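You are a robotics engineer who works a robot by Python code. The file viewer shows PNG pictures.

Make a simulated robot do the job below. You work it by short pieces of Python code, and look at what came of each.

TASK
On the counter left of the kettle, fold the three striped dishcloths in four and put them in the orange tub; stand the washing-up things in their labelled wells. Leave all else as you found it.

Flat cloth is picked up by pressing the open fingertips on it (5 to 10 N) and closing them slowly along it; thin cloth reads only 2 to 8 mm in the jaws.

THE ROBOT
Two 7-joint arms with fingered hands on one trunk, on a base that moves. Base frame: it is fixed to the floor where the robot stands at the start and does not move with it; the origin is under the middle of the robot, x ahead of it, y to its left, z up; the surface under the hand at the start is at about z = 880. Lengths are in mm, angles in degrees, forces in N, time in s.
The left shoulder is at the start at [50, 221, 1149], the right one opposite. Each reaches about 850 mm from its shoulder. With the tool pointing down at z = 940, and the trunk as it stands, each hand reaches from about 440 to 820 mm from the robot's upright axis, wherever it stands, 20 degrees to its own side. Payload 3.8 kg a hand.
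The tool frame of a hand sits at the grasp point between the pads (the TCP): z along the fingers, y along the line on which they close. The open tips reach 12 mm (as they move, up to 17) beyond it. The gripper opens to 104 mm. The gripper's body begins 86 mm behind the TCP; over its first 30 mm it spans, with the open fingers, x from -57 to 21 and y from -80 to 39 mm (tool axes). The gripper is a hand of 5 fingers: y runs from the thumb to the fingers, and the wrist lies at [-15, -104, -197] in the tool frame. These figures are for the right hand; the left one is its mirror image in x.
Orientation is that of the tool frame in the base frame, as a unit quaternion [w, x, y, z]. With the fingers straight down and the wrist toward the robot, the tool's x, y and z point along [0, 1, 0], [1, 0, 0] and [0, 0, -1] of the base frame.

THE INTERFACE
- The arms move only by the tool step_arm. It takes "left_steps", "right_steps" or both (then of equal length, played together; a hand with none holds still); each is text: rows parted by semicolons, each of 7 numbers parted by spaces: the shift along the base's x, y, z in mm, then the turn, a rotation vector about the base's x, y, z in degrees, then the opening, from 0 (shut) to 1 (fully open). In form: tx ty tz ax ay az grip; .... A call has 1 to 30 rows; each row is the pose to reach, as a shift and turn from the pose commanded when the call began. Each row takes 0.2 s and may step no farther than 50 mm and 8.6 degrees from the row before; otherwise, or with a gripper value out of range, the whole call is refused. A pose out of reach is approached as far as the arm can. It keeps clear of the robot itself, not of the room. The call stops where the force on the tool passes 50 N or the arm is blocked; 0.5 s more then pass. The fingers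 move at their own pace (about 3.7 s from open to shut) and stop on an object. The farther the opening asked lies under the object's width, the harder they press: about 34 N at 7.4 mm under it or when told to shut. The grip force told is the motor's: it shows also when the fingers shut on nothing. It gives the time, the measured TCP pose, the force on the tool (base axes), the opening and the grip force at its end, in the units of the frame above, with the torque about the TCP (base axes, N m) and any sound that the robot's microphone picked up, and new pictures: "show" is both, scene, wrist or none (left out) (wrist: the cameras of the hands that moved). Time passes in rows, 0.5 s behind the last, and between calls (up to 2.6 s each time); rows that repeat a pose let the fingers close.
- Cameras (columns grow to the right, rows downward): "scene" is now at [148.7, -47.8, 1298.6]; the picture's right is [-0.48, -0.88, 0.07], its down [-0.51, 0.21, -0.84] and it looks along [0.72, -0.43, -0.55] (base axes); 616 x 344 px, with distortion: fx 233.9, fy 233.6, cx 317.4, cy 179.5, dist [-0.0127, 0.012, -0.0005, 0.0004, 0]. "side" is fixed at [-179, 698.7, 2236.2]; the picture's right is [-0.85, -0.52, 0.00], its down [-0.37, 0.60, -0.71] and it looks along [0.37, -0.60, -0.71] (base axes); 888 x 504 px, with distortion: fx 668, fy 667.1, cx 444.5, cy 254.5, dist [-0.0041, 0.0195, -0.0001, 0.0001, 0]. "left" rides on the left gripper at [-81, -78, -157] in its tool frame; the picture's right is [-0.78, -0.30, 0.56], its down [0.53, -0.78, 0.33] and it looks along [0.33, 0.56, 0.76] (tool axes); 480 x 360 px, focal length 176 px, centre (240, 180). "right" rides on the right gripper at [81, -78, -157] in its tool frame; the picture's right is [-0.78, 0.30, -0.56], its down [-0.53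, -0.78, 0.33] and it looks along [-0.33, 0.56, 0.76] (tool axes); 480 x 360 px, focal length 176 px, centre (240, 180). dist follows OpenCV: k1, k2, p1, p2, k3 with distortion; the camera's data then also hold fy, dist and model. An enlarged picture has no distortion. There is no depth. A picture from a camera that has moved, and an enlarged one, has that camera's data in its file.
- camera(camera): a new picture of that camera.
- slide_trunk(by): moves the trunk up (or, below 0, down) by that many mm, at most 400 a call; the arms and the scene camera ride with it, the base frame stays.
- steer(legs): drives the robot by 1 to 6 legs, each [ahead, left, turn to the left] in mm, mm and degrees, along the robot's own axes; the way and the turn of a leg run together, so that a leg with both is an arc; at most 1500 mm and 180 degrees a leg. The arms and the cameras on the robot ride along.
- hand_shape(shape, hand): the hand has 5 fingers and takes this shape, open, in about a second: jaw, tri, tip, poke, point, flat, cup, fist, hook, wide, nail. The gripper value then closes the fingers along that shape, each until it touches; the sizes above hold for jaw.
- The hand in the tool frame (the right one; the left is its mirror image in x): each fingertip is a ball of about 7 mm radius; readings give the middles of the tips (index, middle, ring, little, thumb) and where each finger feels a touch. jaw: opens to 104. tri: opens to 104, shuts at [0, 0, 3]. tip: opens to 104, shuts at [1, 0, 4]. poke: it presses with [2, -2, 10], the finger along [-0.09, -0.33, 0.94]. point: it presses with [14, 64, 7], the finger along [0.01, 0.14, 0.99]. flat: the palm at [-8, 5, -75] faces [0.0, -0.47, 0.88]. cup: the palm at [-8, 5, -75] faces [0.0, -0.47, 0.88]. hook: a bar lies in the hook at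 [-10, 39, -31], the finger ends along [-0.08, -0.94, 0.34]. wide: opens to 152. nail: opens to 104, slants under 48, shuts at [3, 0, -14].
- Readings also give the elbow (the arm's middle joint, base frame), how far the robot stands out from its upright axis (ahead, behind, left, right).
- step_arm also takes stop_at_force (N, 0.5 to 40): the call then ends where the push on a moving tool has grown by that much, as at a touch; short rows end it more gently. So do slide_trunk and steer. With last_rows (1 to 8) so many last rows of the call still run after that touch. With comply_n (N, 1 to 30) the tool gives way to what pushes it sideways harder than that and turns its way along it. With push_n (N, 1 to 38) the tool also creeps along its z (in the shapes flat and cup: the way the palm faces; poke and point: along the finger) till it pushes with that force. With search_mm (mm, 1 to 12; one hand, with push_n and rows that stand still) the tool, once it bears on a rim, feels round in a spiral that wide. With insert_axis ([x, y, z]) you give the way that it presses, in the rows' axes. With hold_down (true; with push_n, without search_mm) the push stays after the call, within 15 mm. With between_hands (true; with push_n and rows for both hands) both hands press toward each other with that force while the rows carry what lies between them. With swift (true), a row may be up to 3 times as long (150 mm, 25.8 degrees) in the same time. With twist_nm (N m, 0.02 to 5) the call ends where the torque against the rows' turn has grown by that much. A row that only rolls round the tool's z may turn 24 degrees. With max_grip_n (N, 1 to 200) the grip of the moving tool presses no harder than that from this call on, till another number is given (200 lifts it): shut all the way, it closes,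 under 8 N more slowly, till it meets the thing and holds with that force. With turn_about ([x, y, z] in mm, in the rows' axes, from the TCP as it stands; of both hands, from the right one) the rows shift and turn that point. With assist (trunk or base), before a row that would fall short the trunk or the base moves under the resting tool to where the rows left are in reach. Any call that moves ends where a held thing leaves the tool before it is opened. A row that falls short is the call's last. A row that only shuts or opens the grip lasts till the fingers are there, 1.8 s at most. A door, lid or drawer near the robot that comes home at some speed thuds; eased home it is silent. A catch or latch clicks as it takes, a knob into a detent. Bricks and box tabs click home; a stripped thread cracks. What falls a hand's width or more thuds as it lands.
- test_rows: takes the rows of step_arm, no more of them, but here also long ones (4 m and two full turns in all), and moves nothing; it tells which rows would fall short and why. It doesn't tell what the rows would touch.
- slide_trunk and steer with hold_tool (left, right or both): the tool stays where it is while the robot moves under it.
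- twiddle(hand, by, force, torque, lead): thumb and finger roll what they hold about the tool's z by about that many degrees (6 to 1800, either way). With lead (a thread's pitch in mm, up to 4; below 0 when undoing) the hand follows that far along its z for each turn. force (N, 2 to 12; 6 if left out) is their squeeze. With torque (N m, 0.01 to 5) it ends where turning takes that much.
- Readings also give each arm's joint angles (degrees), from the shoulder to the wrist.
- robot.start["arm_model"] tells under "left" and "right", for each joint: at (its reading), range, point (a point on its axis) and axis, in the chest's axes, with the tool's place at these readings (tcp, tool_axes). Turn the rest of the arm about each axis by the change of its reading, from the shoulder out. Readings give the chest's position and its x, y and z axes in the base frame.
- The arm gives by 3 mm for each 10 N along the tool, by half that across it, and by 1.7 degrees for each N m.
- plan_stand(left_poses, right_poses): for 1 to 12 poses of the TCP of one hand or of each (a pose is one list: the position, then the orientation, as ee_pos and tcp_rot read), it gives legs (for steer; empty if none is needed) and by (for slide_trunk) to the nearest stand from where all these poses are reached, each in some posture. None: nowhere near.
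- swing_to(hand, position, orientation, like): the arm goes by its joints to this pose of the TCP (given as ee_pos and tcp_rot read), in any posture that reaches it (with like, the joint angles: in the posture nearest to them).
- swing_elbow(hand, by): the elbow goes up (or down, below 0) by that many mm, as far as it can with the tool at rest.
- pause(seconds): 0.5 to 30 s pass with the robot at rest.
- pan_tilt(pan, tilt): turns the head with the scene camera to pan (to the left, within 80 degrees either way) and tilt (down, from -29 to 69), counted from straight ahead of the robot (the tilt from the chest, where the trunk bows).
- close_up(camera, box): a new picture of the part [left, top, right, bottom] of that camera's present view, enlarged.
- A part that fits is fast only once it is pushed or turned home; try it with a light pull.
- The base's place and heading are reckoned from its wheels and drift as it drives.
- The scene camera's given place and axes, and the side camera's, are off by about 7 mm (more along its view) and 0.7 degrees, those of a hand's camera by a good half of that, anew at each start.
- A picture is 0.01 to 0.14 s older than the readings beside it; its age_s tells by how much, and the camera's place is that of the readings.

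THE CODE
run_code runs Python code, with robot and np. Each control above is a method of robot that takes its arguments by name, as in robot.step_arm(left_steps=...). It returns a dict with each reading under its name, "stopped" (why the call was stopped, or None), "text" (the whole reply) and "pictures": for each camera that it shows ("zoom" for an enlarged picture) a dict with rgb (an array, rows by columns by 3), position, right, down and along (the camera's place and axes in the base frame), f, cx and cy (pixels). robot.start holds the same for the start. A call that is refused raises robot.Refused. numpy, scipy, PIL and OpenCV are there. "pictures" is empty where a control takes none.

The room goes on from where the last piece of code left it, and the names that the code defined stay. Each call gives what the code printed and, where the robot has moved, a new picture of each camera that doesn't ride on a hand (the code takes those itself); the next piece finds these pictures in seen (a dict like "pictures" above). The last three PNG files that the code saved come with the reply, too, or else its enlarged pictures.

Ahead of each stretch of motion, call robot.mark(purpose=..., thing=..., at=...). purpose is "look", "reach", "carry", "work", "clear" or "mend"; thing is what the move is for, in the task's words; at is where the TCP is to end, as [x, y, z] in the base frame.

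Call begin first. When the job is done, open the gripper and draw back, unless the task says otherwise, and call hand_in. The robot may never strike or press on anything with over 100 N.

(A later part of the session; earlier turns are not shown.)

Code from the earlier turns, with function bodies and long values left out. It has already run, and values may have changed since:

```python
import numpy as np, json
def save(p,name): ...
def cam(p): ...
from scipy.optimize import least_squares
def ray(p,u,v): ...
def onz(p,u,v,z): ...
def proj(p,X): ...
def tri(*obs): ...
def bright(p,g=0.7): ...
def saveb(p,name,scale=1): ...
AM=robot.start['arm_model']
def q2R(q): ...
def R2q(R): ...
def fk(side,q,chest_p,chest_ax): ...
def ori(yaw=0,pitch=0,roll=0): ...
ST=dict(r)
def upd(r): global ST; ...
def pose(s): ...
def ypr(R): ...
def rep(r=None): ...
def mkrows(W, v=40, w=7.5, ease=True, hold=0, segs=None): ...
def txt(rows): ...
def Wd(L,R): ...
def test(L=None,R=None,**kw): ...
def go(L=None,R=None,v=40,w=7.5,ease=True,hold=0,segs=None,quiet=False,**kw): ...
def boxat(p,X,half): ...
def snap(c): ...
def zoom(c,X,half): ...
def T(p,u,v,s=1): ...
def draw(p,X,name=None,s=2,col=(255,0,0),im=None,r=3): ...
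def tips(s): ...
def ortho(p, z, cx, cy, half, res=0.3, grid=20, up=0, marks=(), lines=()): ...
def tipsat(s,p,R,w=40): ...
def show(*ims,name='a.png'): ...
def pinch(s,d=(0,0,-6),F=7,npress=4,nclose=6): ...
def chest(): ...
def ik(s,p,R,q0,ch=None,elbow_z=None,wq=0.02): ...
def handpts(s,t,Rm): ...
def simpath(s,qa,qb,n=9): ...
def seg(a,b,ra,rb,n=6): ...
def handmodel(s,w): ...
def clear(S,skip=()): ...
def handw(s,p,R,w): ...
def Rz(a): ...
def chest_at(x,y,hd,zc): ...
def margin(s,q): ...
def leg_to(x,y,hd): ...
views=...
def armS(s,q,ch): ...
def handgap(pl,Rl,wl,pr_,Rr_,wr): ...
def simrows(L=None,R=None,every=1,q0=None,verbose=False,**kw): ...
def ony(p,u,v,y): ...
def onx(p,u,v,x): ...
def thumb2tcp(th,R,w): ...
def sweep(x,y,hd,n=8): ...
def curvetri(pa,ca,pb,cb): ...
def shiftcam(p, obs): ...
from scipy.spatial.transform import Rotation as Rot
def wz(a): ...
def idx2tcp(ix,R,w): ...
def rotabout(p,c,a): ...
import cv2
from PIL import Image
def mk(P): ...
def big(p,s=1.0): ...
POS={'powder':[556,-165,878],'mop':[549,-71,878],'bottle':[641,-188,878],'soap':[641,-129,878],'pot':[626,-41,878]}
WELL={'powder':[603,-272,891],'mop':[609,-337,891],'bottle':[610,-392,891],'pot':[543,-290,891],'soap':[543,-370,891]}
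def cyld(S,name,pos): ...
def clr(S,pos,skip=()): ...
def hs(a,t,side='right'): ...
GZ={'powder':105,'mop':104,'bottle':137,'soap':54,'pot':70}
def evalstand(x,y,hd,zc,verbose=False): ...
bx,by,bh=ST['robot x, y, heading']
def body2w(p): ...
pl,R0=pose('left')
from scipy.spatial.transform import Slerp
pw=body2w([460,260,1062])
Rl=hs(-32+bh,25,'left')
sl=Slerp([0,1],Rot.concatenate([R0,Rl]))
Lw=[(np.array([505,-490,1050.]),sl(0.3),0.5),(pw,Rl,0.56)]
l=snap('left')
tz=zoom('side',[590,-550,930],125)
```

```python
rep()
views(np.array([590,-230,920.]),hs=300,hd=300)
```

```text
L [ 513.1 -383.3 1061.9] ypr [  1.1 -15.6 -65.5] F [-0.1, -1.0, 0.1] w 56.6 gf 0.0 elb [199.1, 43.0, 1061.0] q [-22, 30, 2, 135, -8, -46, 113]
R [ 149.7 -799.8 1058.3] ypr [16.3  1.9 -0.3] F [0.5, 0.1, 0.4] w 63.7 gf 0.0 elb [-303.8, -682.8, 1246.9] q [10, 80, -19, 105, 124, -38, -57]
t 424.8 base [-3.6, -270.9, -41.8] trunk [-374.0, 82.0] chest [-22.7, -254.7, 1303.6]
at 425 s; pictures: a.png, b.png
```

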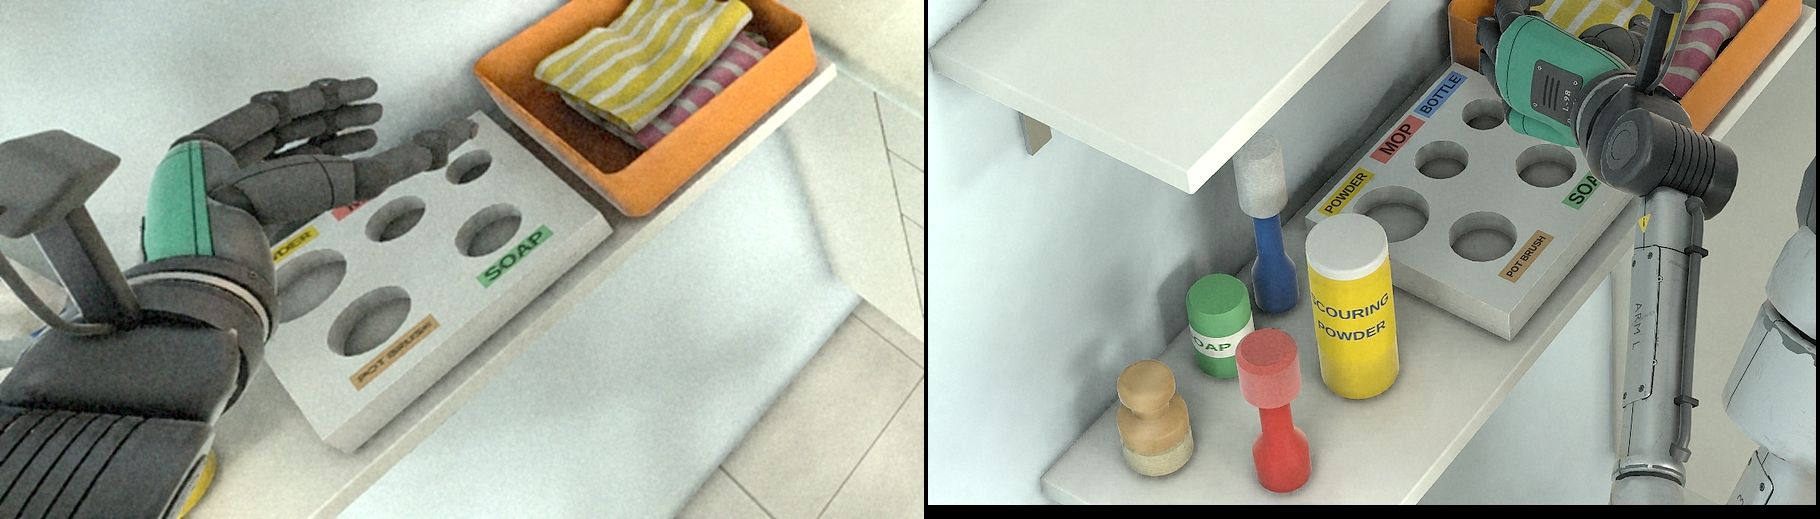

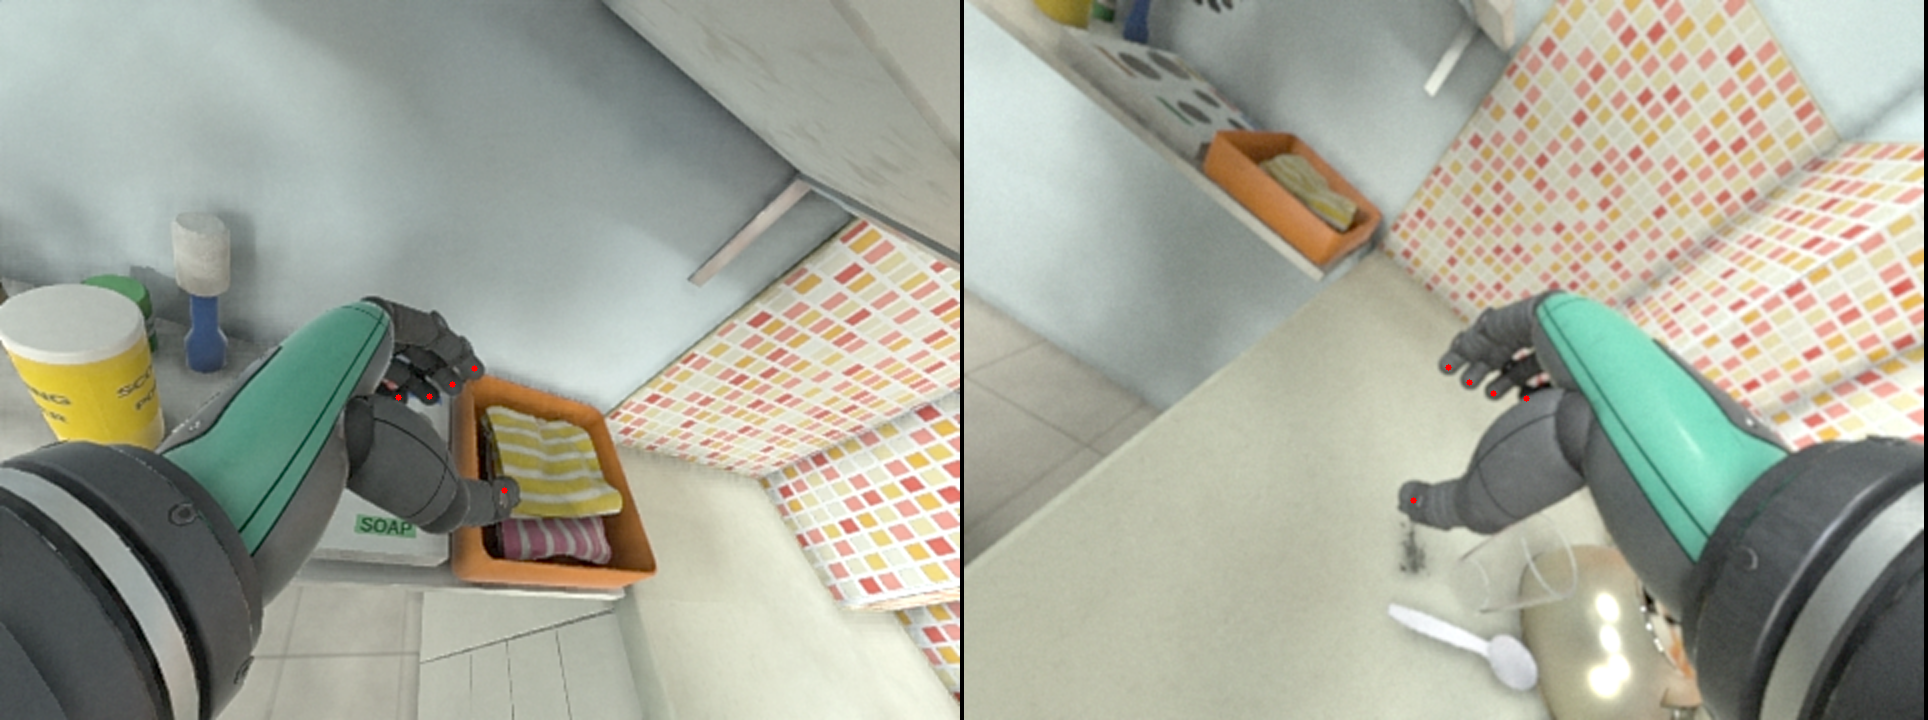

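```python
for tg in [(-40,-270,0),(-60,-270,0),(-75,-270,0),(-60,-250,0),(-80,-250,0),(-90,-270,0),(-60,-290,0)]:
    print(tg,leg_to(*tg)); sweep(*tg)
def evalstand(x,y,hd,zc):
    ch=chest_at(x,y,hd,zc); out=[]
    P=[('right','bottle',POS,38,27),('right','bottle',WELL,45,27),('left','mop',POS,-35,25),('left','mop',WELL,-57,25),('left','powder',POS,-35,25),('left','powder',WELL,-55,25),('left','pot',POS,-20,50),('left','pot',WELL,-5,50),('left','soap',POS,-12,60),('left','soap',WELL,-10,60)]
    for s,k,D,a_,t_ in P:
        p=np.array(D[k],float)+[0,0,GZ[k]]; R=hs(a_,t_,s)
        q0=np.array([-22,30,2,110,-8,-30,100.]) if s=='left' else np.array(ST['right_joint angles'])
        best=None
        for q00 in (q0, np.array([10,50,-19,90,60,-30,-30.]) if s=='right' else np.array([0,50,20,90,-60,-30,60.]), np.array([20,30,0,90,0,0,-90.]) if s=='right' else np.array([-20,30,0,90,0,0,90.])):
            q,e=ik(s,p,R,q00,ch)
            if best is None or (e<2 and (best[1]>=2 or margin(s,q)>margin(s,best[0]))): best=(q,e)
        q,e=best
        print('  ',s[0],k,'pick' if D is POS else 'put',q.round(0),'e %.0f mrg %.0f'%(e,margin(s,q)),list(clear(armS(s,q,ch),skip=(k,)).items())[:2])
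for st in [(-40,-270,0,1303.6),(-75,-270,0,1303.6)]:
    print(st); evalstand(*st)
print(AM['left']['range'],AM['right']['range'])
```

```text
(-40, -270, 0) [-35.1, -12.4, 41.8]
sweep [(('left', 'powder'), (9, 2, 27)), (('left', 'mop'), (34, 4, 18)), (('left', 'bottle'), (78, 2, 9)), (('right', 'ushelf'), (91, 7, 57))]
(-60, -270, 0) [-54.2, -19.7, 41.8]
sweep [(('left', 'powder'), (12, 2, 27)), (('left', 'mop'), (42, 4, 18)), (('left', 'bottle'), (84, 1, 21)), (('left', 'ushelf'), (97, 0, 65))]
(-75, -270, 0) [-68.5, -25.2, 41.8]
sweep [(('left', 'powder'), (15, 2, 27)), (('left', 'mop'), (48, 4, 18)), (('left', 'bottle'), (88, 1, 21)), (('left', 'ushelf'), (99, 0, 65))]
(-60, -250, 0) [-61.5, -0.6, 41.8]
sweep [(('left', 'powder'), (11, 2, 27)), (('left', 'mop'), (38, 4, 18)), (('left', 'bottle'), (82, 1, 21)), (('left', 'ushelf'), (96, 0, 65))]
(-80, -250, 0) [-80.6, -7.9, 41.8]
sweep [(('left', 'powder'), (15, 2, 27)), (('left', 'mop'), (46, 3, 28)), (('left', 'bottle'), (86, 1, 21)), (('left', 'ushelf'), (99, 0, 65))]
(-90, -270, 0) [-82.9, -30.7, 41.8]
sweep [(('left', 'powder'), (19, 2, 27)), (('left', 'mop'), (54, 3, 29)), (('left', 'bottle'), (91, 1, 21)), (('left', 'ushelf'), (101, 0, 65))]
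(-60, -290, 0) [-46.9, -38.8, 41.8]
sweep [(('left', 'powder'), (13, 2, 27)), (('left', 'mop'), (48, 4, 18)), (('left', 'bottle'), (87, 1, 21)), (('left', 'ushelf'), (98, 0, 65))]
(-40, -270, 0, 1303.6)
   r bottle pick [ 35. -17. -28.  60. -48. -44. 128.] e 0 mrg 6 [('powder', (81, 13)), ('ushelf', (121, 13))]
   r bottle put [ 19. -21.  11.  93.   1. -40.  47.] e 0 mrg 2 [('ushelf', (123, 13)), ('tubF', (135, 13))]
   l mop pick [  3.  12.  -8. 103. -15. -35. 102.] e 0 mrg 35 [('powder', (168, 13)), ('lshelf', (175, 13))]
   l mop put [ 26.  -8. -24.  73. -13. -29.  91.] e 0 mrg 15 [('powder', (83, 13)), ('holder', (120, 13))]
   l powder pick [  6.  -2. -14.  99. -31. -37. 105.] e 0 mrg 21 [('mop', (152, 13)), ('lshelf', (172, 13))]
   l powder put [ 23.   1. -23.  82.  -6. -31.  90.] e 0 mrg 24 [('mop', (113, 13)), ('holder', (134, 13))]
   l pot pick [ 29.   4. -12.  76. -26. -62. 100.] e 0 mrg 27 [('mop', (63, 13)), ('powder', (67, 13))]
   l pot put [ 35. -21. -35.  60. -49. -91. 136.] e 0 mrg 2 [('ushelf', (131, 13)), ('tubF', (149, 13))]
   l soap pick [ 45.  -9. -17.  49. -37. -73. 113.] e 0 mrg 14 [('powder', (42, 13)), ('bottle', (86, 13))]
   l soap put [ 68. -21. -89.  36.  24. -90. 154.] e 10 mrg 2 [('ushelf', (118, 13)), ('tubF', (141, 13))]
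(-75, -270, 0, 1303.6)
   r bottle pick [ 47. -16. -33.  45. -44. -41. 137.] e 0 mrg 7 [('powder', (81, 13)), ('ushelf', (121, 13))]
   r bottle put [ 26. -21.  15.  84.   1. -37.  45.] e 0 mrg 2 [('ushelf', (123, 13)), ('tubF', (135, 13))]
   l mop pick [ 10.  11.  -9.  95. -14. -34. 101.] e 0 mrg 34 [('powder', (168, 13)), ('lshelf', (175, 13))]
   l mop put [ 34.  -9. -22.  62. -11. -25.  90.] e 0 mrg 14 [('powder', (83, 13)), ('holder', (120, 13))]
   l powder pick [ 12.  -3. -13.  91. -30. -35. 105.] e 0 mrg 20 [('mop', (152, 13)), ('lshelf', (172, 13))]
   l powder put [ 29.  -0. -23.  72.  -4. -28.  89.] e 0 mrg 23 [('mop', (113, 13)), ('holder', (134, 13))]
   l pot pick [ 37.   3. -12.  64. -27. -58. 102.] e 0 mrg 26 [('mop', (63, 13)), ('powder', (67, 13))]
   l pot put [ 45. -21. -37.  46. -41. -88. 140.] e 0 mrg 2 [('ushelf', (131, 13)), ('tubF', (149, 13))]
   l soap pick [ 61. -11. -21.  22. -33. -64. 121.] e 0 mrg 12 [('powder', (42, 13)), ('bottle', (86, 13))]
   l soap put [ 69. -21. -90.  31.  26. -82. 151.] e 23 mrg 2 [('ushelf', (124, 13)), ('tubF', (150, 13))]
[[-66.0, 170.0], [-23.0, 147.0], [-147.0, 147.0], [2.0, 144.0], [-164.0, 164.0], [-115.0, 115.0], [-172.0, 172.0]] [[-66.0, 170.0], [-23.0, 147.0], [-147.0, 147.0], [2.0, 144.0], [-164.0, 164.0], [-115.0, 115.0], [-172.0, 172.0]]
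at 425 s; pictures: none, as the robot has not moved
```

```python
def ikm(s,p,R,q0,ch):
    cp,ca=ch; rg=np.array(AM[s]['range']); Rm=R.as_matrix()
    def f(q):
        P,t,Rt=fk(s,q,cp,ca)
        m=np.minimum(q-rg[:,0],rg[:,1]-q)
        return np.r_[(t-p),np.degrees(Rot.from_matrix(Rt@Rm.T).as_rotvec())*3,0.05*np.maximum(0,30-m),0.004*(q-q0)]
    o=least_squares(f,np.clip(q0,rg[:,0]+2.1,rg[:,1]-2.1),bounds=(rg[:,0]+2,rg[:,1]-2),max_nfev=60)
    return o.x,np.linalg.norm(o.fun[:6])
PL=[('right','bottle',POS,38,27),('right','bottle',WELL,45,27),('left','mop',POS,-35,25),('left','mop',WELL,-57,25),('left','powder',POS,-35,25),('left','powder',WELL,-55,25),('left','pot',POS,-20,50),('left','pot',WELL,-5,50),('left','soap',POS,-12,60),('left','soap',WELL,-10,60)]
def evs(x,y,hd,zc,verbose=False):
    ch=chest_at(x,y,hd,zc); out=[]
    for s,k,D,a_,t_ in PL:
        p=np.array(D[k],float)+[0,0,GZ[k]]; R=hs(a_,t_,s)
        q0=np.array([10,10,-15,90,-20,-40,100.]) if s=='left' else np.array([20,10,-15,80,-20,-40,100.])
        q,e=ikm(s,p,R,q0,ch); out.append(int(margin(s,q)) if e<2 else -int(e))
        if verbose: print('  ',s[0],k,'pick' if D is POS else 'put',q.round(0),'e %.0f mrg %.0f'%(e,margin(s,q)),list(clear(armS(s,q,ch),skip=(k,)).items())[:2])
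    return out
import time
t0=time.time()
for st in [(-40,-270,0,1303.6),(-20,-270,0,1303.6),(-20,-310,0,1303.6),(-20,-310,10,1303.6),(-20,-270,-10,1303.6),(-20,-230,-10,1303.6),(0,-310,0,1303.6),(-20,-350,0,1303.6),(-20,-310,0,1340)]:
    print(st,evs(*st))
print(time.time()-t0, ST['stands out'])
```

```text
(-40, -270, 0, 1303.6) [20, 36, 35, 29, 29, 29, 29, 12, 25, -9]
(-20, -270, 0, 1303.6) [22, 37, 35, 29, 29, 29, 29, 13, 27, -3]
(-20, -310, 0, 1303.6) [15, 31, 37, 29, 29, 34, 31, 14, 29, 10]
(-20, -310, 10, 1303.6) [25, 36, 38, 28, 29, 29, 29, 11, 24, -11]
(-20, -270, -10, 1303.6) [10, 29, 29, 29, 29, 33, 34, 13, 29, 10]
(-20, -230, -10, 1303.6) [18, 35, 30, 29, 29, 29, 30, 11, 28, 3]
(0, -310, 0, 1303.6) [17, 32, 33, 29, 29, 35, 32, 14, 29, 11]
(-20, -350, 0, 1303.6) [7, 29, 39, 32, 33, 41, 36, 17, 29, 13]
(-20, -310, 0, 1340) [11, 30, 39, 29, 29, 33, 31, 17, 27, 5]
4.7389750480651855 [530.0, 340.0, 440.0, 570.0]
at 425 s; pictures: none, as the robot has not moved
```

```python
print({k:v for k,v in robot.start.items() if k in('stands out','chest position')})
p=snap('side')
circ=lambda x,y,r,z:[(x+r*np.cos(t),y+r*np.sin(t),z) for t in np.linspace(0,2*np.pi,36)]
im=draw(p,circ(-3.6,-270.9,300,150)+[(x,-661,878) for x in range(-600,500,50)],s=2,r=2)
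show(im)
```

```text
{'stands out': [670.0, 320.0, 410.0, 570.0], 'chest position': [10.6, -0.1, 1154.4]}
at 425 s; pictures: a.png
```

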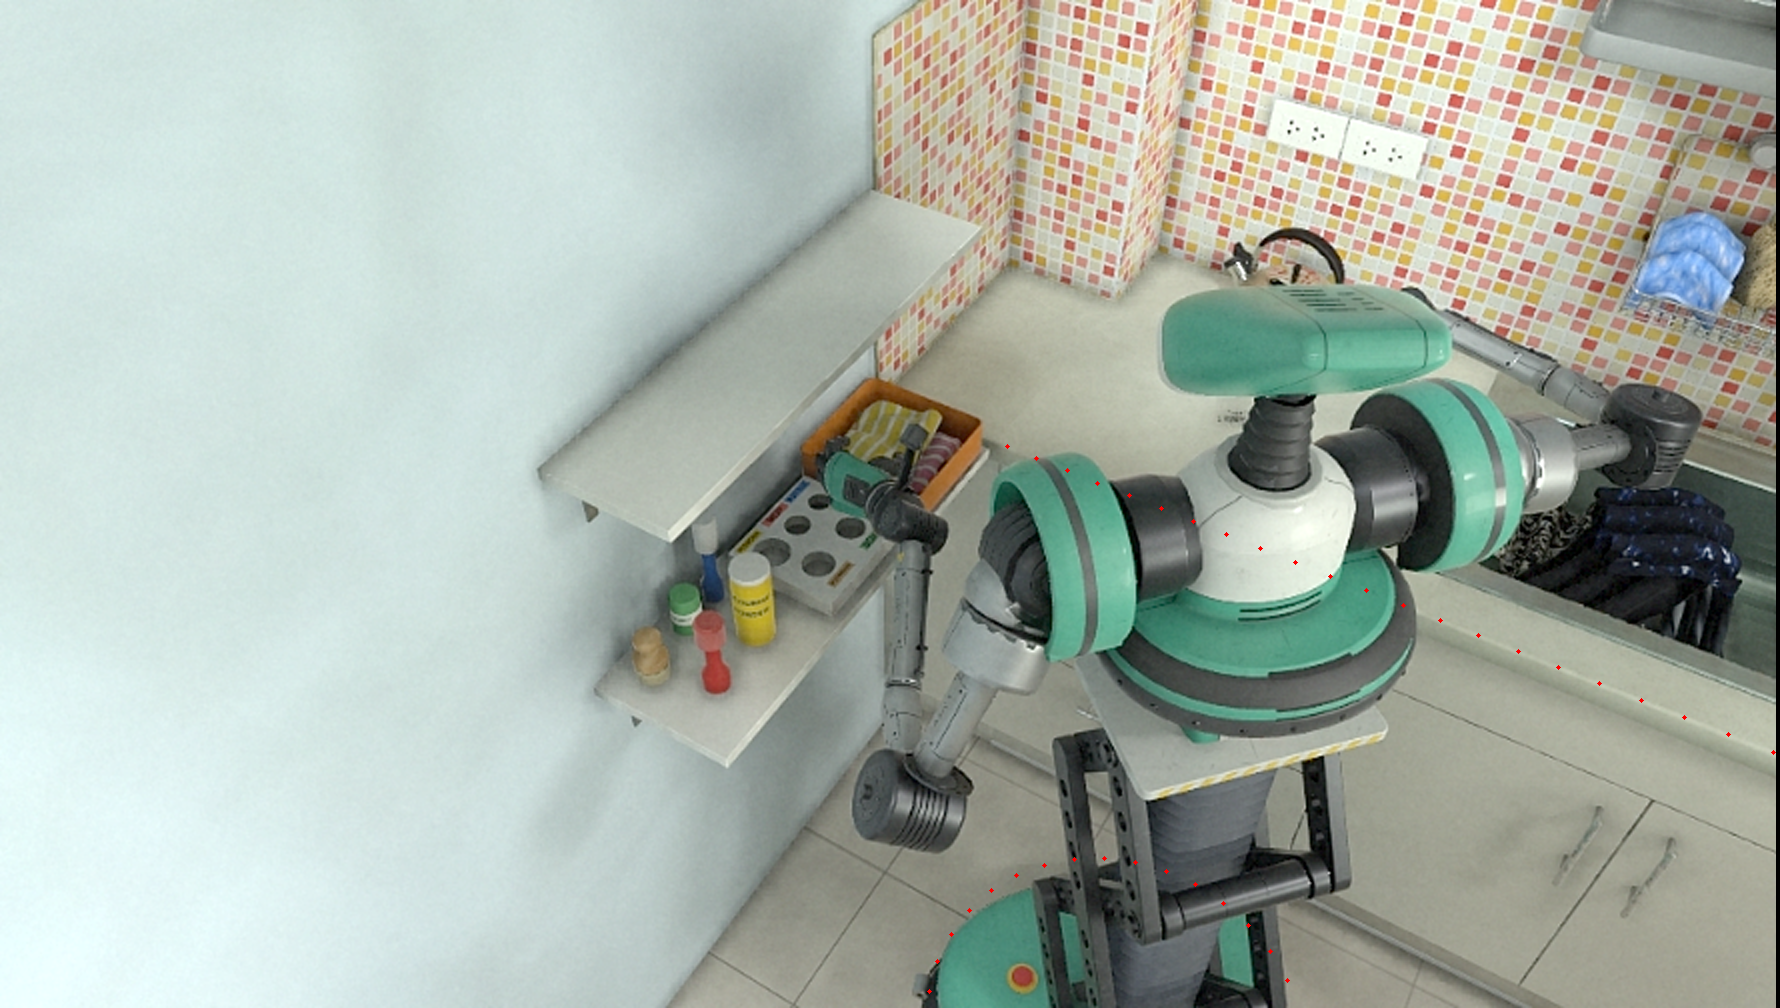

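```python
def legs_via(pts):
    save=list(ST['robot x, y, heading']); L=[]
    for t in pts:
        L.append(leg_to(*t)); ST['robot x, y, heading']=list(t)
    ST['robot x, y, heading']=save; return L
def sweep2(legs,pos=None,extra=None):
    pos=pos or POS
    bx,by,bh=ST['robot x, y, heading']; out={}; pts={}
    for s in('left','right'):
        p,R=pose(s); pts[s]=np.vstack([handw(s,p,R,ST[s+'_gripper_width']),armS(s,np.array(ST[s+'_joint angles']),chest())])
    px,py,h=bx,by,bh; N=32
    for j,leg in enumerate(legs):
        for i in range(N):
            dd=Rz(h+leg[2]/(2*N)).apply([leg[0]/N,leg[1]/N,0]); px+=dd[0];py+=dd[1];h+=leg[2]/N
            if i%2==1:
                for s,S_ in pts.items():
                    Q=S_.copy(); Q[:,:3]=Rz(h-bh).apply(Q[:,:3]-[bx,by,0])+[px,py,0]
                    for k,v in clr(Q,pos): out[(s,k)]=min(out.get((s,k),(999,)),(v[0],j,i,v[1]))
    o=sorted(out.items(),key=lambda kv:kv[1])[:4]; print(legs,'->',round(px),round(py),round(h),o)
    return {s:(Rz(h-bh).apply(pose(s)[0]-[bx,by,0])+[px,py,0]).round() for s in pts}
for via in [[(-30,-280,-5)],[(-40,-290,-3)],[(-70,-262,-22),(-25,-285,-5)],[(-80,-270,-18),(-25,-285,-5)],[(-60,-290,0)]]:
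    print(sweep2(legs_via(via)))
for st in [(-25,-285,-5,1303.6),(-40,-290,-3,1303.6),(-60,-290,0,1303.6)]: print(st,evs(*st))
```

```text
[[-21.0, -19.2, 36.8]] -> -30 -280 -5 [(('left', 'powder'), (12, 0, 15, 27)), (('left', 'mop'), (41, 0, 23, 27)), (('left', 'bottle'), (84, 0, 13, 9)), (('left', 'ushelf'), (92, 0, 1, 65))]
{'left': array([ 451.,  -61., 1062.]), 'right': array([ 410., -612., 1058.])}
[[-26.9, -32.1, 38.8]] -> -40 -290 -3 [(('left', 'powder'), (17, 0, 13, 27)), (('left', 'mop'), (47, 0, 23, 18)), (('left', 'bottle'), (88, 0, 13, 9)), (('left', 'ushelf'), (93, 0, 1, 65))]
{'left': array([ 433.,  -54., 1062.]), 'right': array([ 411., -606., 1058.])}
[[-61.4, -27.7, 19.8], [49.3, -11.9, 17.0]] -> -25 -285 -5 [(('left', 'powder'), (39, 0, 17, 30)), (('left', 'mop'), (55, 1, 19, 18)), (('left', 'ushelf'), (94, 0, 1, 65)), (('right', 'ushelf'), (100, 1, 31, 57))]
{'left': array([ 456.,  -65., 1062.]), 'right': array([ 415., -617., 1058.])}
[[-67.2, -37.6, 23.8], [57.0, -3.7, 13.0]] -> -25 -285 -5 [(('left', 'powder'), (39, 0, 15, 30)), (('left', 'mop'), (63, 1, 17, 18)), (('left', 'ushelf'), (95, 0, 1, 65)), (('right', 'ushelf'), (100, 1, 31, 57))]
{'left': array([ 456.,  -65., 1062.]), 'right': array([ 415., -617., 1058.])}
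[[-46.9, -38.8, 41.8]] -> -60 -290 0 [(('left', 'powder'), (21, 0, 13, 27)), (('left', 'mop'), (55, 0, 19, 27)), (('left', 'bottle'), (93, 0, 9, 21)), (('left', 'ushelf'), (94, 0, 1, 65))]
{'left': array([ 400.,  -29., 1062.]), 'right': array([ 407., -582., 1058.])}
(-25, -285, -5, 1303.6) [13, 31, 34, 29, 29, 33, 32, 13, 29, 10]
(-40, -290, -3, 1303.6) [13, 31, 39, 29, 29, 32, 31, 15, 28, 6]
(-60, -290, 0, 1303.6) [13, 32, 38, 29, 29, 29, 29, 14, 22, -7]
at 425 s; pictures: none, as the robot has not moved
```

```python
LG=legs_via([(-72,-275,-18),(-22,-300,0)]); print(sweep2(LG)); print(evs(-22,-300,0,1303.6,True))
ch=chest_at(-22,-300,0,1303.6)
SL=np.vstack([handw('left',[438,-40,1062],hs(-32.2,25,'left'),57),armS('left',np.array(ST['left_joint angles']),ch)])
pR=np.array([641,-188,878+136.]); RR=hs(38,27,'right'); q,e=ikm('right',pR,RR,np.array([20,10,-15,80,-20,-40,100.]),ch)
SR=np.vstack([handw('right',pR,RR,50),armS('right',q,ch)])
D=np.linalg.norm(SL[:,None,:3]-SR[None,:,:3],axis=2)-SL[:,None,3]-SR[None,:,3]; print(D.min(),np.unravel_index(D.argmin(),D.shape))
```

```text
[[-57.7, -37.9, 23.8], [53.5, -16.9, 18.0]] -> -22 -300 0 [(('left', 'powder'), (37, 0, 17, 29)), (('left', 'mop'), (66, 1, 13, 18)), (('right', 'ushelf'), (83, 1, 31, 57)), (('right', 'brk2'), (86, 1, 31, 30))]
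{'left': array([ 438.,  -39., 1062.]), 'right': array([ 445., -592., 1058.])}
   r bottle pick [ 48.  -6. -60.  59. -28. -57. 148.] e 0 mrg 17 [('powder', (81, 13)), ('ushelf', (121, 13))]
   r bottle put [ 18.  10. -20.  96.  -9. -43.  98.] e 0 mrg 33 [('ushelf', (123, 13)), ('counter', (127, 5))]
   l mop pick [ -1.  17.  -7. 106. -11. -34. 104.] e 0 mrg 38 [('powder', (168, 13)), ('lshelf', (175, 13))]
   l mop put [ 27.   7. -36.  82. -11. -32. 107.] e 0 mrg 30 [('powder', (83, 13)), ('holder', (120, 13))]
   l powder pick [  3.   7. -16. 104. -27. -39. 110.] e 0 mrg 30 [('mop', (152, 13)), ('lshelf', (172, 13))]
   l powder put [ 20.  10. -26.  89.  -3. -32.  95.] e 0 mrg 33 [('mop', (113, 13)), ('holder', (134, 13))]
   l pot pick [ 25.   8. -11.  82. -23. -62.  98.] e 0 mrg 31 [('mop', (63, 13)), ('powder', (67, 13))]
   l pot put [  39.   -5.  -53.   72.  -27. -101.  142.] e 0 mrg 14 [('ushelf', (131, 13)), ('tubF', (149, 13))]
   l soap pick [ 44.   6. -36.  61. -17. -80. 118.] e 0 mrg 29 [('powder', (42, 13)), ('bottle', (86, 13))]
   l soap put [ 58. -15. -73.  48.   4. -98. 148.] e 0 mrg 8 [('ushelf', (115, 13)), ('tubF', (136, 13))]
[17, 32, 37, 29, 29, 32, 30, 14, 28, 7]
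96.6270916678495 (np.int64(36), np.int64(82))
at 425 s; pictures: none, as the robot has not moved
```

```python
robot.mark(purpose='reach',thing='bottle brush',at=[445,-592,1058])
r=robot.steer(legs=LG); rep(r)
views(np.array([590,-230,920.]),hs=300,hd=300)
```

```text
L [ 434.7  -36.5 1062. ] ypr [ 43.1 -15.7 -65.6] F [0.3, -0.7, 0.2] w 56.6 gf 0.0 elb [-83.0, 70.1, 1061.2] q [-22, 30, 2, 135, -8, -46, 113]
R [ 442.5 -589.1 1059. ] ypr [58.3  2.  -0.4] F [0.0, 0.4, 0.5] w 63.7 gf 0.1 elb [28.1, -806.0, 1246.9] q [10, 80, -19, 105, 124, -38, -57]
t 427.6 base [-23.9, -299.0, 0.1] trunk [-374.0, 82.0] chest [-50.4, -298.8, 1303.7]
at 428 s; pictures: scene, side, a.png, b.png
```

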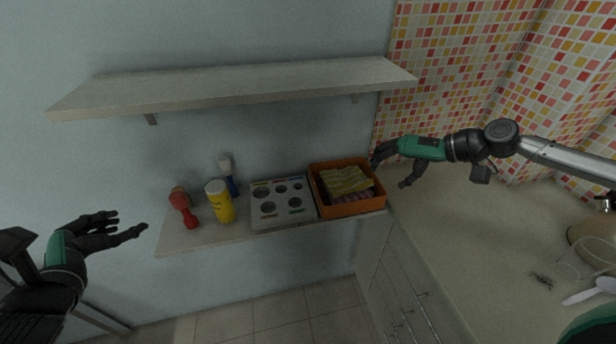

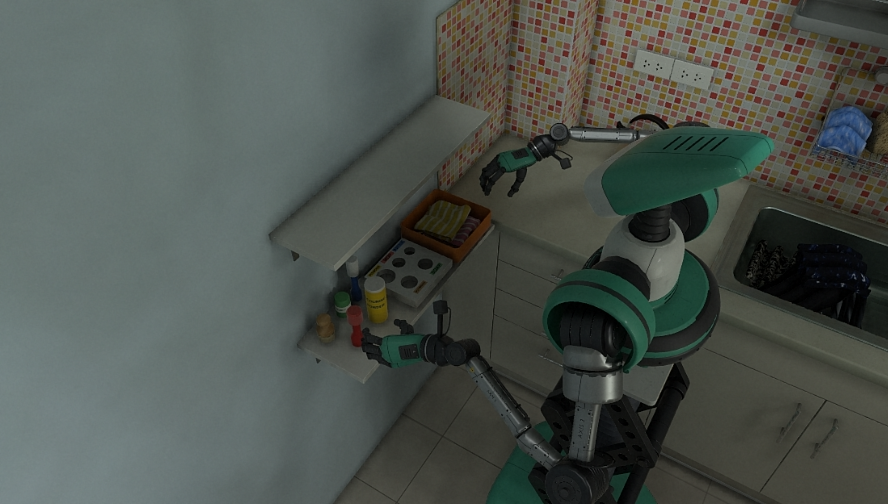

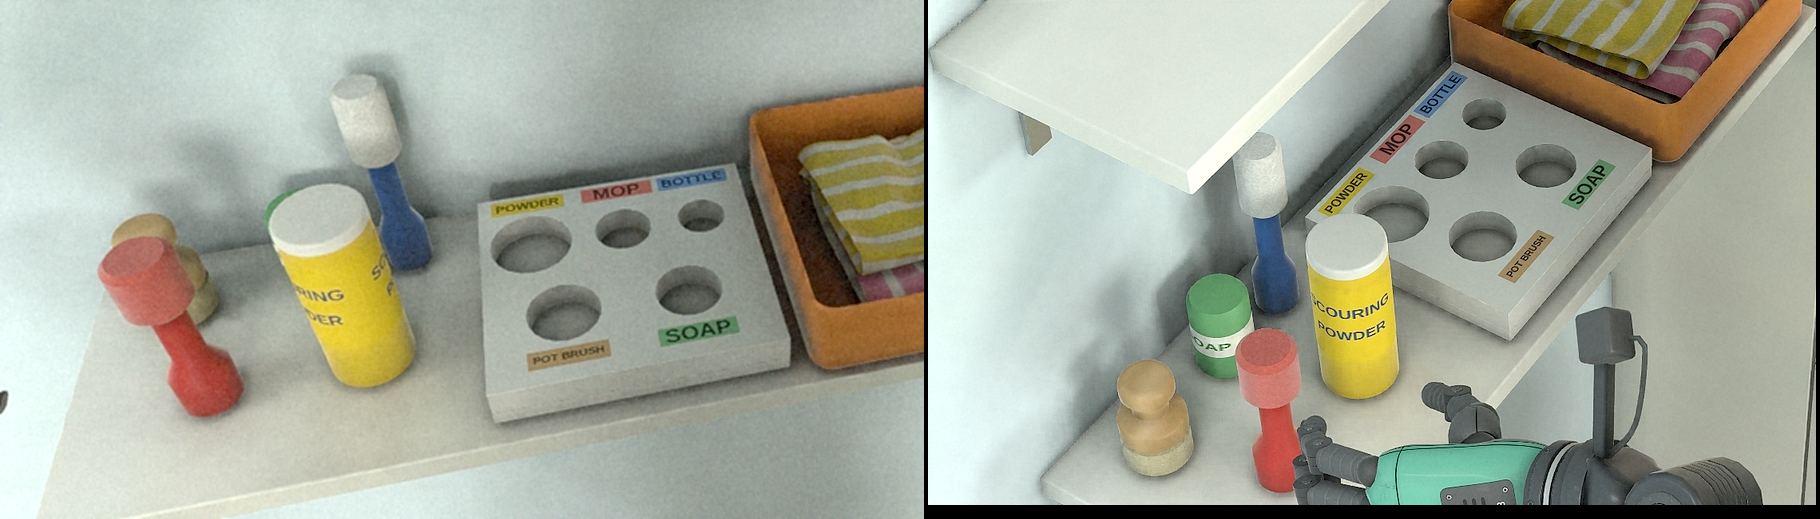

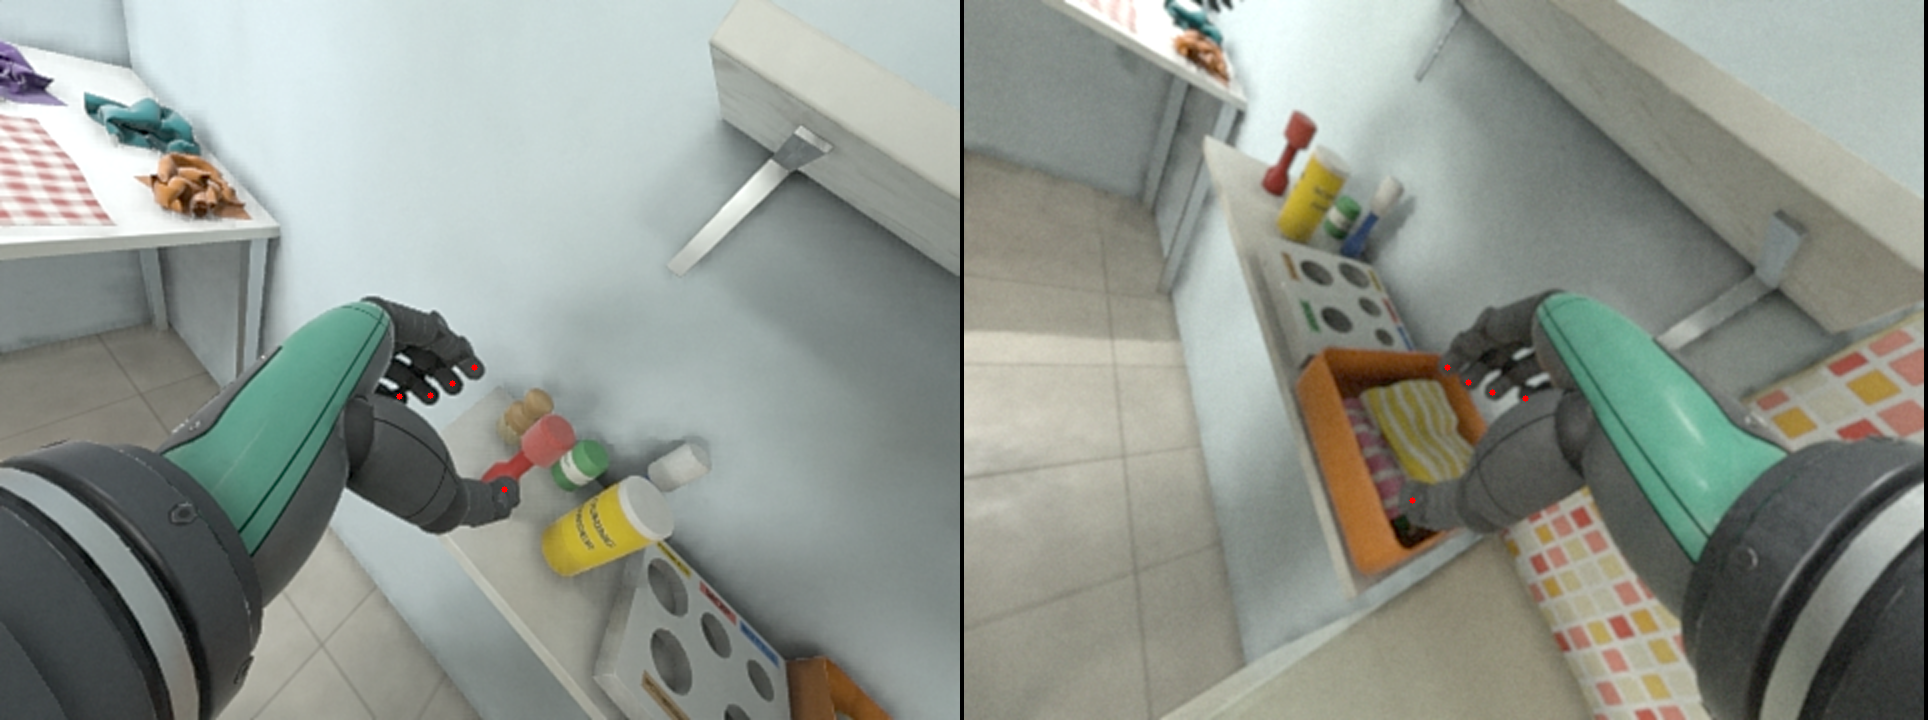

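```python
def zoom6(c,X,k=6):
    p=snap(c); H,W_=p['rgb'].shape[:2]; u,v=proj(p,X)[0]
    hw=W_/(2*k); hh=H/(2*k); u=np.clip(u,hw,W_-hw); v=np.clip(v,hh,H-hh)
    return robot.close_up(camera=c,box=[int(round(u-hw)),int(round(v-hh)),int(round(u+hw)),int(round(v+hh))])['pictures']['zoom']
HC=np.array([575,-330,910.])
Z={c_:zoom6(c_,HC,k) for c_,k in (('scene',6),('side',6),('left',3),('right',4))}
for k,p in Z.items(): print(k,p['rgb'].shape,p['f'],np.round(p['position'],1),p['cx'],p['cy'])
def cpts(c,r,n=72,a0=0,a1=360):
    t=np.radians(np.linspace(a0,a1,n,endpoint=(a1-a0)<360)); return np.c_[c[0]+r*np.cos(t),c[1]+r*np.sin(t),np.full(n,c[2])]
WD={'powder':54.1,'mop':38.2,'bottle':32.6,'pot':47.3,'soap':43}
def ovl(p,PP,s=1.5,col=(255,0,0),im=None):
    if im is None: im=cv2.resize(bright(p),None,fx=s,fy=s,interpolation=cv2.INTER_CUBIC)
    for P in PP:
        for u,v in proj(p,P): cv2.circle(im,(int(round(u*s-0.5)),int(round(v*s-0.5))),1,col,-1)
    return im
PP=[cpts([*WELL[k][:2],910],WD[k]/2,36) for k in WD]
show(ovl(Z['scene'],PP),ovl(Z['side'],PP,1)); show(ovl(Z['left'],PP),ovl(Z['right'],PP),name='b.png')
```

```text
scene (346, 616, 3) 1395.8 [  69.1 -320.2 1437.5] 528.6 77.1
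side (505, 888, 3) 4007.9 [-179.   698.7 2236.2] 668.8 171.0
left (360, 480, 3) 528.5 [ 301.7  -47.  1202.4] -87.0 -180.0
right (360, 480, 3) 704.6 [ 296.3 -637.3 1176.4] 432.0 296.0
at 428 s; pictures: a.png, b.png
```

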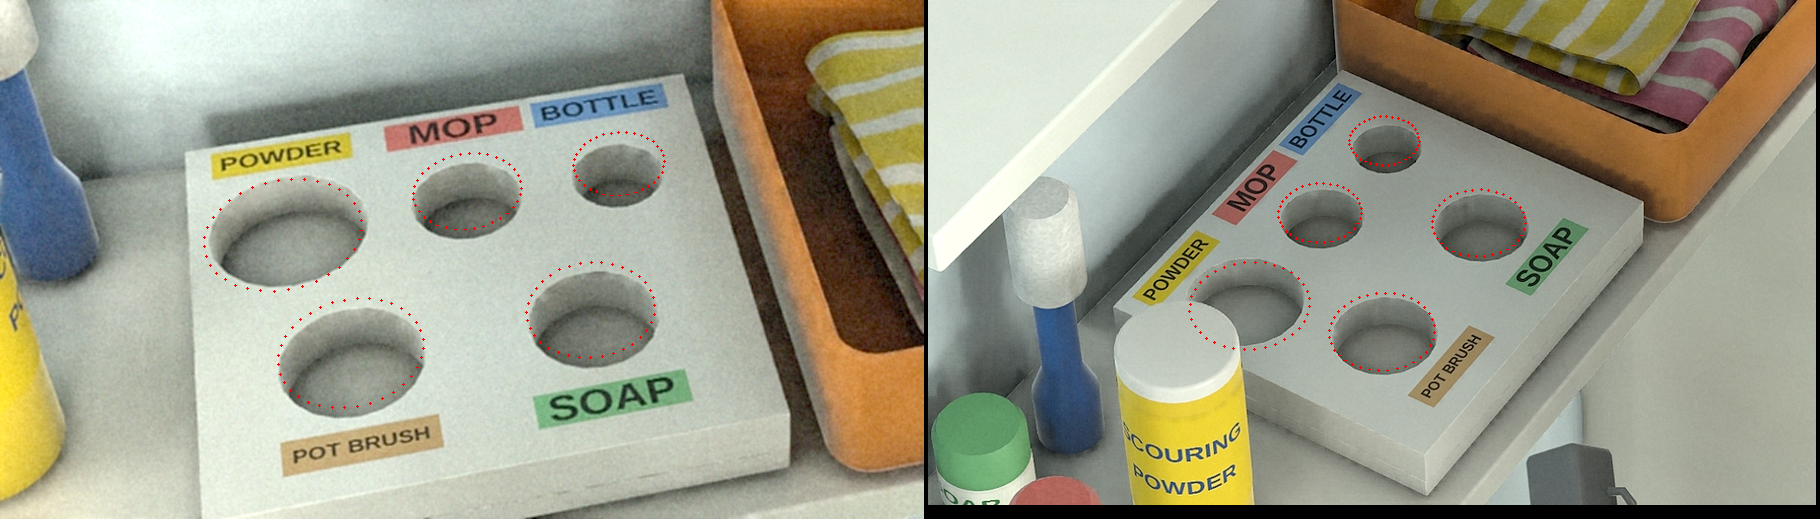

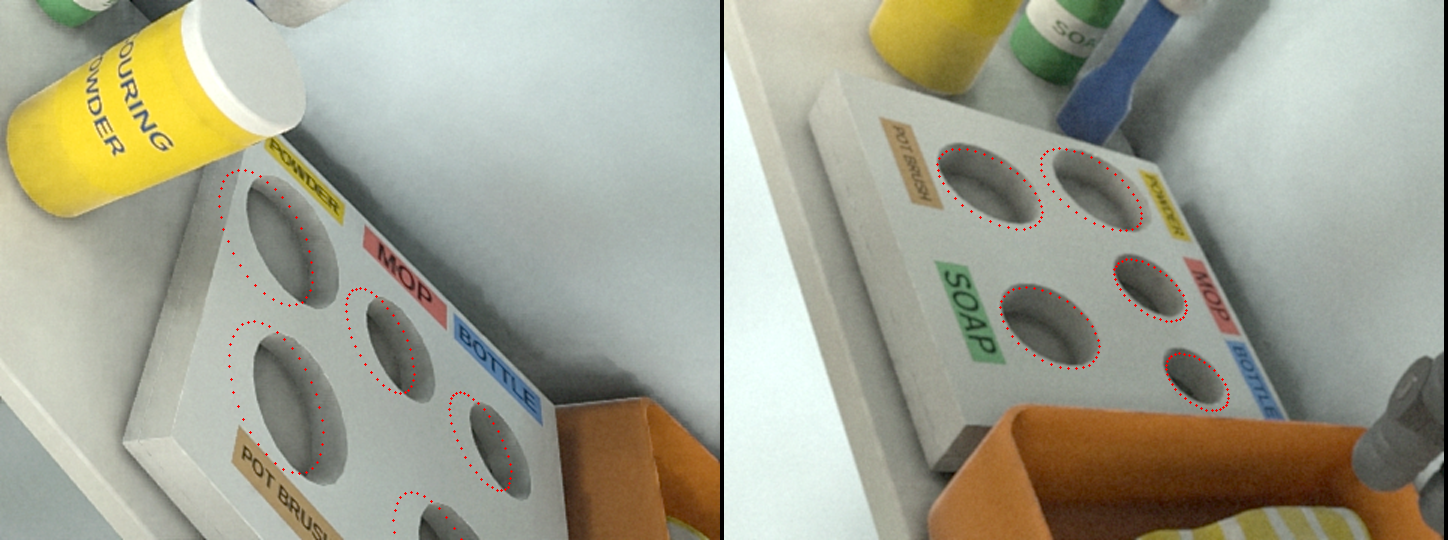

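```python
from scipy.ndimage import map_coordinates, gaussian_filter
def chan(p,kind='gray'):
    im=p['rgb'].astype(float)
    R_,G_,B_=im[...,0],im[...,1],im[...,2]; S_=R_+G_+B_+15
    if kind=='gray': return np.log(S_)
    if kind=='blue': return (B_-R_)/S_*3
    if kind=='red': return (R_-G_)/S_*3
    if kind=='yellow': return ((R_+G_)/2-B_)/S_*3
    if kind=='green': return (G_-R_)/S_*3
    if kind=='tan': return (R_-B_)/S_*3
def edges(I,uv,nrm,rng,sign):
    # I smoothed image; search along nrm (px) for the strongest step; sign +1: value rises outward
    s=np.arange(-rng,rng+0.01,0.25); tn=np.c_[-nrm[:,1],nrm[:,0]]; V=0
    for k in(-1.5,0,1.5):
        Q=uv[:,None,:]+s[None,:,None]*nrm[:,None,:]+k*tn[:,None,:]-0.5
        V=V+map_coordinates(I,[Q[...,1],Q[...,0]],order=1,mode='nearest')/3
    G=np.gradient(V,axis=1)*4; G=G*sign if sign else np.abs(G)
    j=np.clip(G.argmax(1),1,len(s)-2); i=np.arange(len(uv))
    y0,y1,y2=G[i,j-1],G[i,j],G[i,j+1]; den=y0-2*y1+y2; off=np.where(den<-1e-9,0.5*(y0-y2)/np.minimum(den,-1e-9),0)
    dd=s[j]+np.clip(off,-1,1)*0.25
    ok=(uv[:,0]>3)&(uv[:,1]>3)&(uv[:,0]<I.shape[1]-3)&(uv[:,1]<I.shape[0]-3)&(j>1)&(j<len(s)-2)
    return uv+dd[:,None]*nrm,y1*ok
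def cnorm(p,c,r,n,a0,a1):
    P=cpts(c,r,n,a0,a1); uv=proj(p,P); t=proj(p,cpts(c,r,n,a0+0.5,a1+0.5))-uv
    nr=np.c_[t[:,1],-t[:,0]]; nr/=np.linalg.norm(nr,axis=1)[:,None]
    out=uv-proj(p,[c]); nr*=np.sign((nr*out).sum(1))[:,None]
    return uv,nr
def fitcirc(p,c,r,kind='gray',sign=1,arc=(0,360),fixr=False,rngs=(8,4,2.5),coarse=0,n=90,ret=False):
    I=gaussian_filter(chan(p,kind),1.0); c=np.array(c,float); a0,a1=arc
    if coarse:
        Ic=gaussian_filter(I,1.2); best=None
        for dx in np.arange(-coarse,coarse+.1,1):
            for dy in np.arange(-coarse,coarse+.1,1):
                uv,nr=cnorm(p,c+[dx,dy,0],r,36,a0,a1)
                f=lambda q:map_coordinates(Ic,[q[:,1]-.5,q[:,0]-.5],order=1,mode='nearest')
                g=f(uv+2*nr)-f(uv-2*nr); g=g*sign if sign else np.abs(g)
                sc=np.clip(g,-0.15,0.15).sum()
                if best is None or sc>best[0]: best=(sc,dx,dy)
        c=c+[best[1],best[2],0]; rngs=(4,3,2.5)
    for rg in rngs:
        uv,nr=cnorm(p,c,r,n,a0,a1); E,g=edges(I,uv,nr,rg,sign)
        w=np.clip(g/ max(np.percentile(g,70),1e-6),0,1)
        def f(x):
            return w*((proj(p,cpts([x[0],x[1],c[2]],r if fixr else x[2],n,a0,a1))-E)*nr).sum(1)
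        o=least_squares(f,[c[0],c[1],r],loss='cauchy',f_scale=0.6); c[:2]=o.x[:2]
        if not fixr: r=o.x[2]
    res=np.median(np.abs(o.fun[w>0.4]))
    return (c,r,res,(E,nr,w)) if ret else (c,r,res)
FIT={}
init={'scene':[-4,0],'side':[0,-1],'left':[9,-7],'right':[1,-1]}
for cn,p in Z.items():
    for k in WD:
        if cn=='left' and k=='soap': continue
        c_,r_,res,E=fitcirc(p,[WELL[k][0]+init[cn][0],WELL[k][1]+init[cn][1],910],WD[k]/2,coarse=6,ret=True)
        FIT[cn,k]=(c_,r_,E); print(cn,k,c_.round(1),'d %.1f res %.2f'%(2*r_,res))
o=lambda cn,s=1.5: ovl(Z[cn],[cpts(FIT[cn,k][0],FIT[cn,k][1],36) for k in WD if (cn,k) in FIT],s)
show(o('scene'),o('side',1)); show(o('left'),o('right'),name='b.png')
```

```text
scene powder [ 604.4 -274.   910. ] d 53.7 res 0.11
scene mop [ 604.2 -336.2  910. ] d 37.8 res 0.10
scene bottle [ 604.  -390.3  910. ] d 31.8 res 0.08
scene pot [ 538.7 -290.   910. ] d 46.9 res 0.11
scene soap [ 538.5 -370.2  910. ] d 42.8 res 0.12
side powder [ 606.3 -272.7  910. ] d 53.7 res 0.15
side mop [ 606.  -334.3  910. ] d 37.9 res 0.08
side bottle [ 605.8 -388.   910. ] d 32.0 res 0.06
side pot [ 540.5 -288.4  910. ] d 46.9 res 0.09
side soap [ 540.2 -368.1  910. ] d 42.9 res 0.09
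left powder [ 614.1 -285.7  910. ] d 54.0 res 0.12
left mop [ 614.6 -348.3  910. ] d 38.2 res 0.07
left bottle [ 615. -403.  910.] d 32.2 res 0.09
left pot [ 548.  -301.3  910. ] d 47.0 res 0.12
right powder [ 610.1 -270.3  910. ] d 53.8 res 0.23
right mop [ 609.9 -333.4  910. ] d 37.3 res 0.18
right bottle [ 609.7 -388.2  910. ] d 31.5 res 0.17
right pot [ 544.1 -286.2  910. ] d 47.0 res 0.17
right soap [ 544.  -367.8  910. ] d 42.8 res 0.15
at 428 s; pictures: a.png, b.png
```

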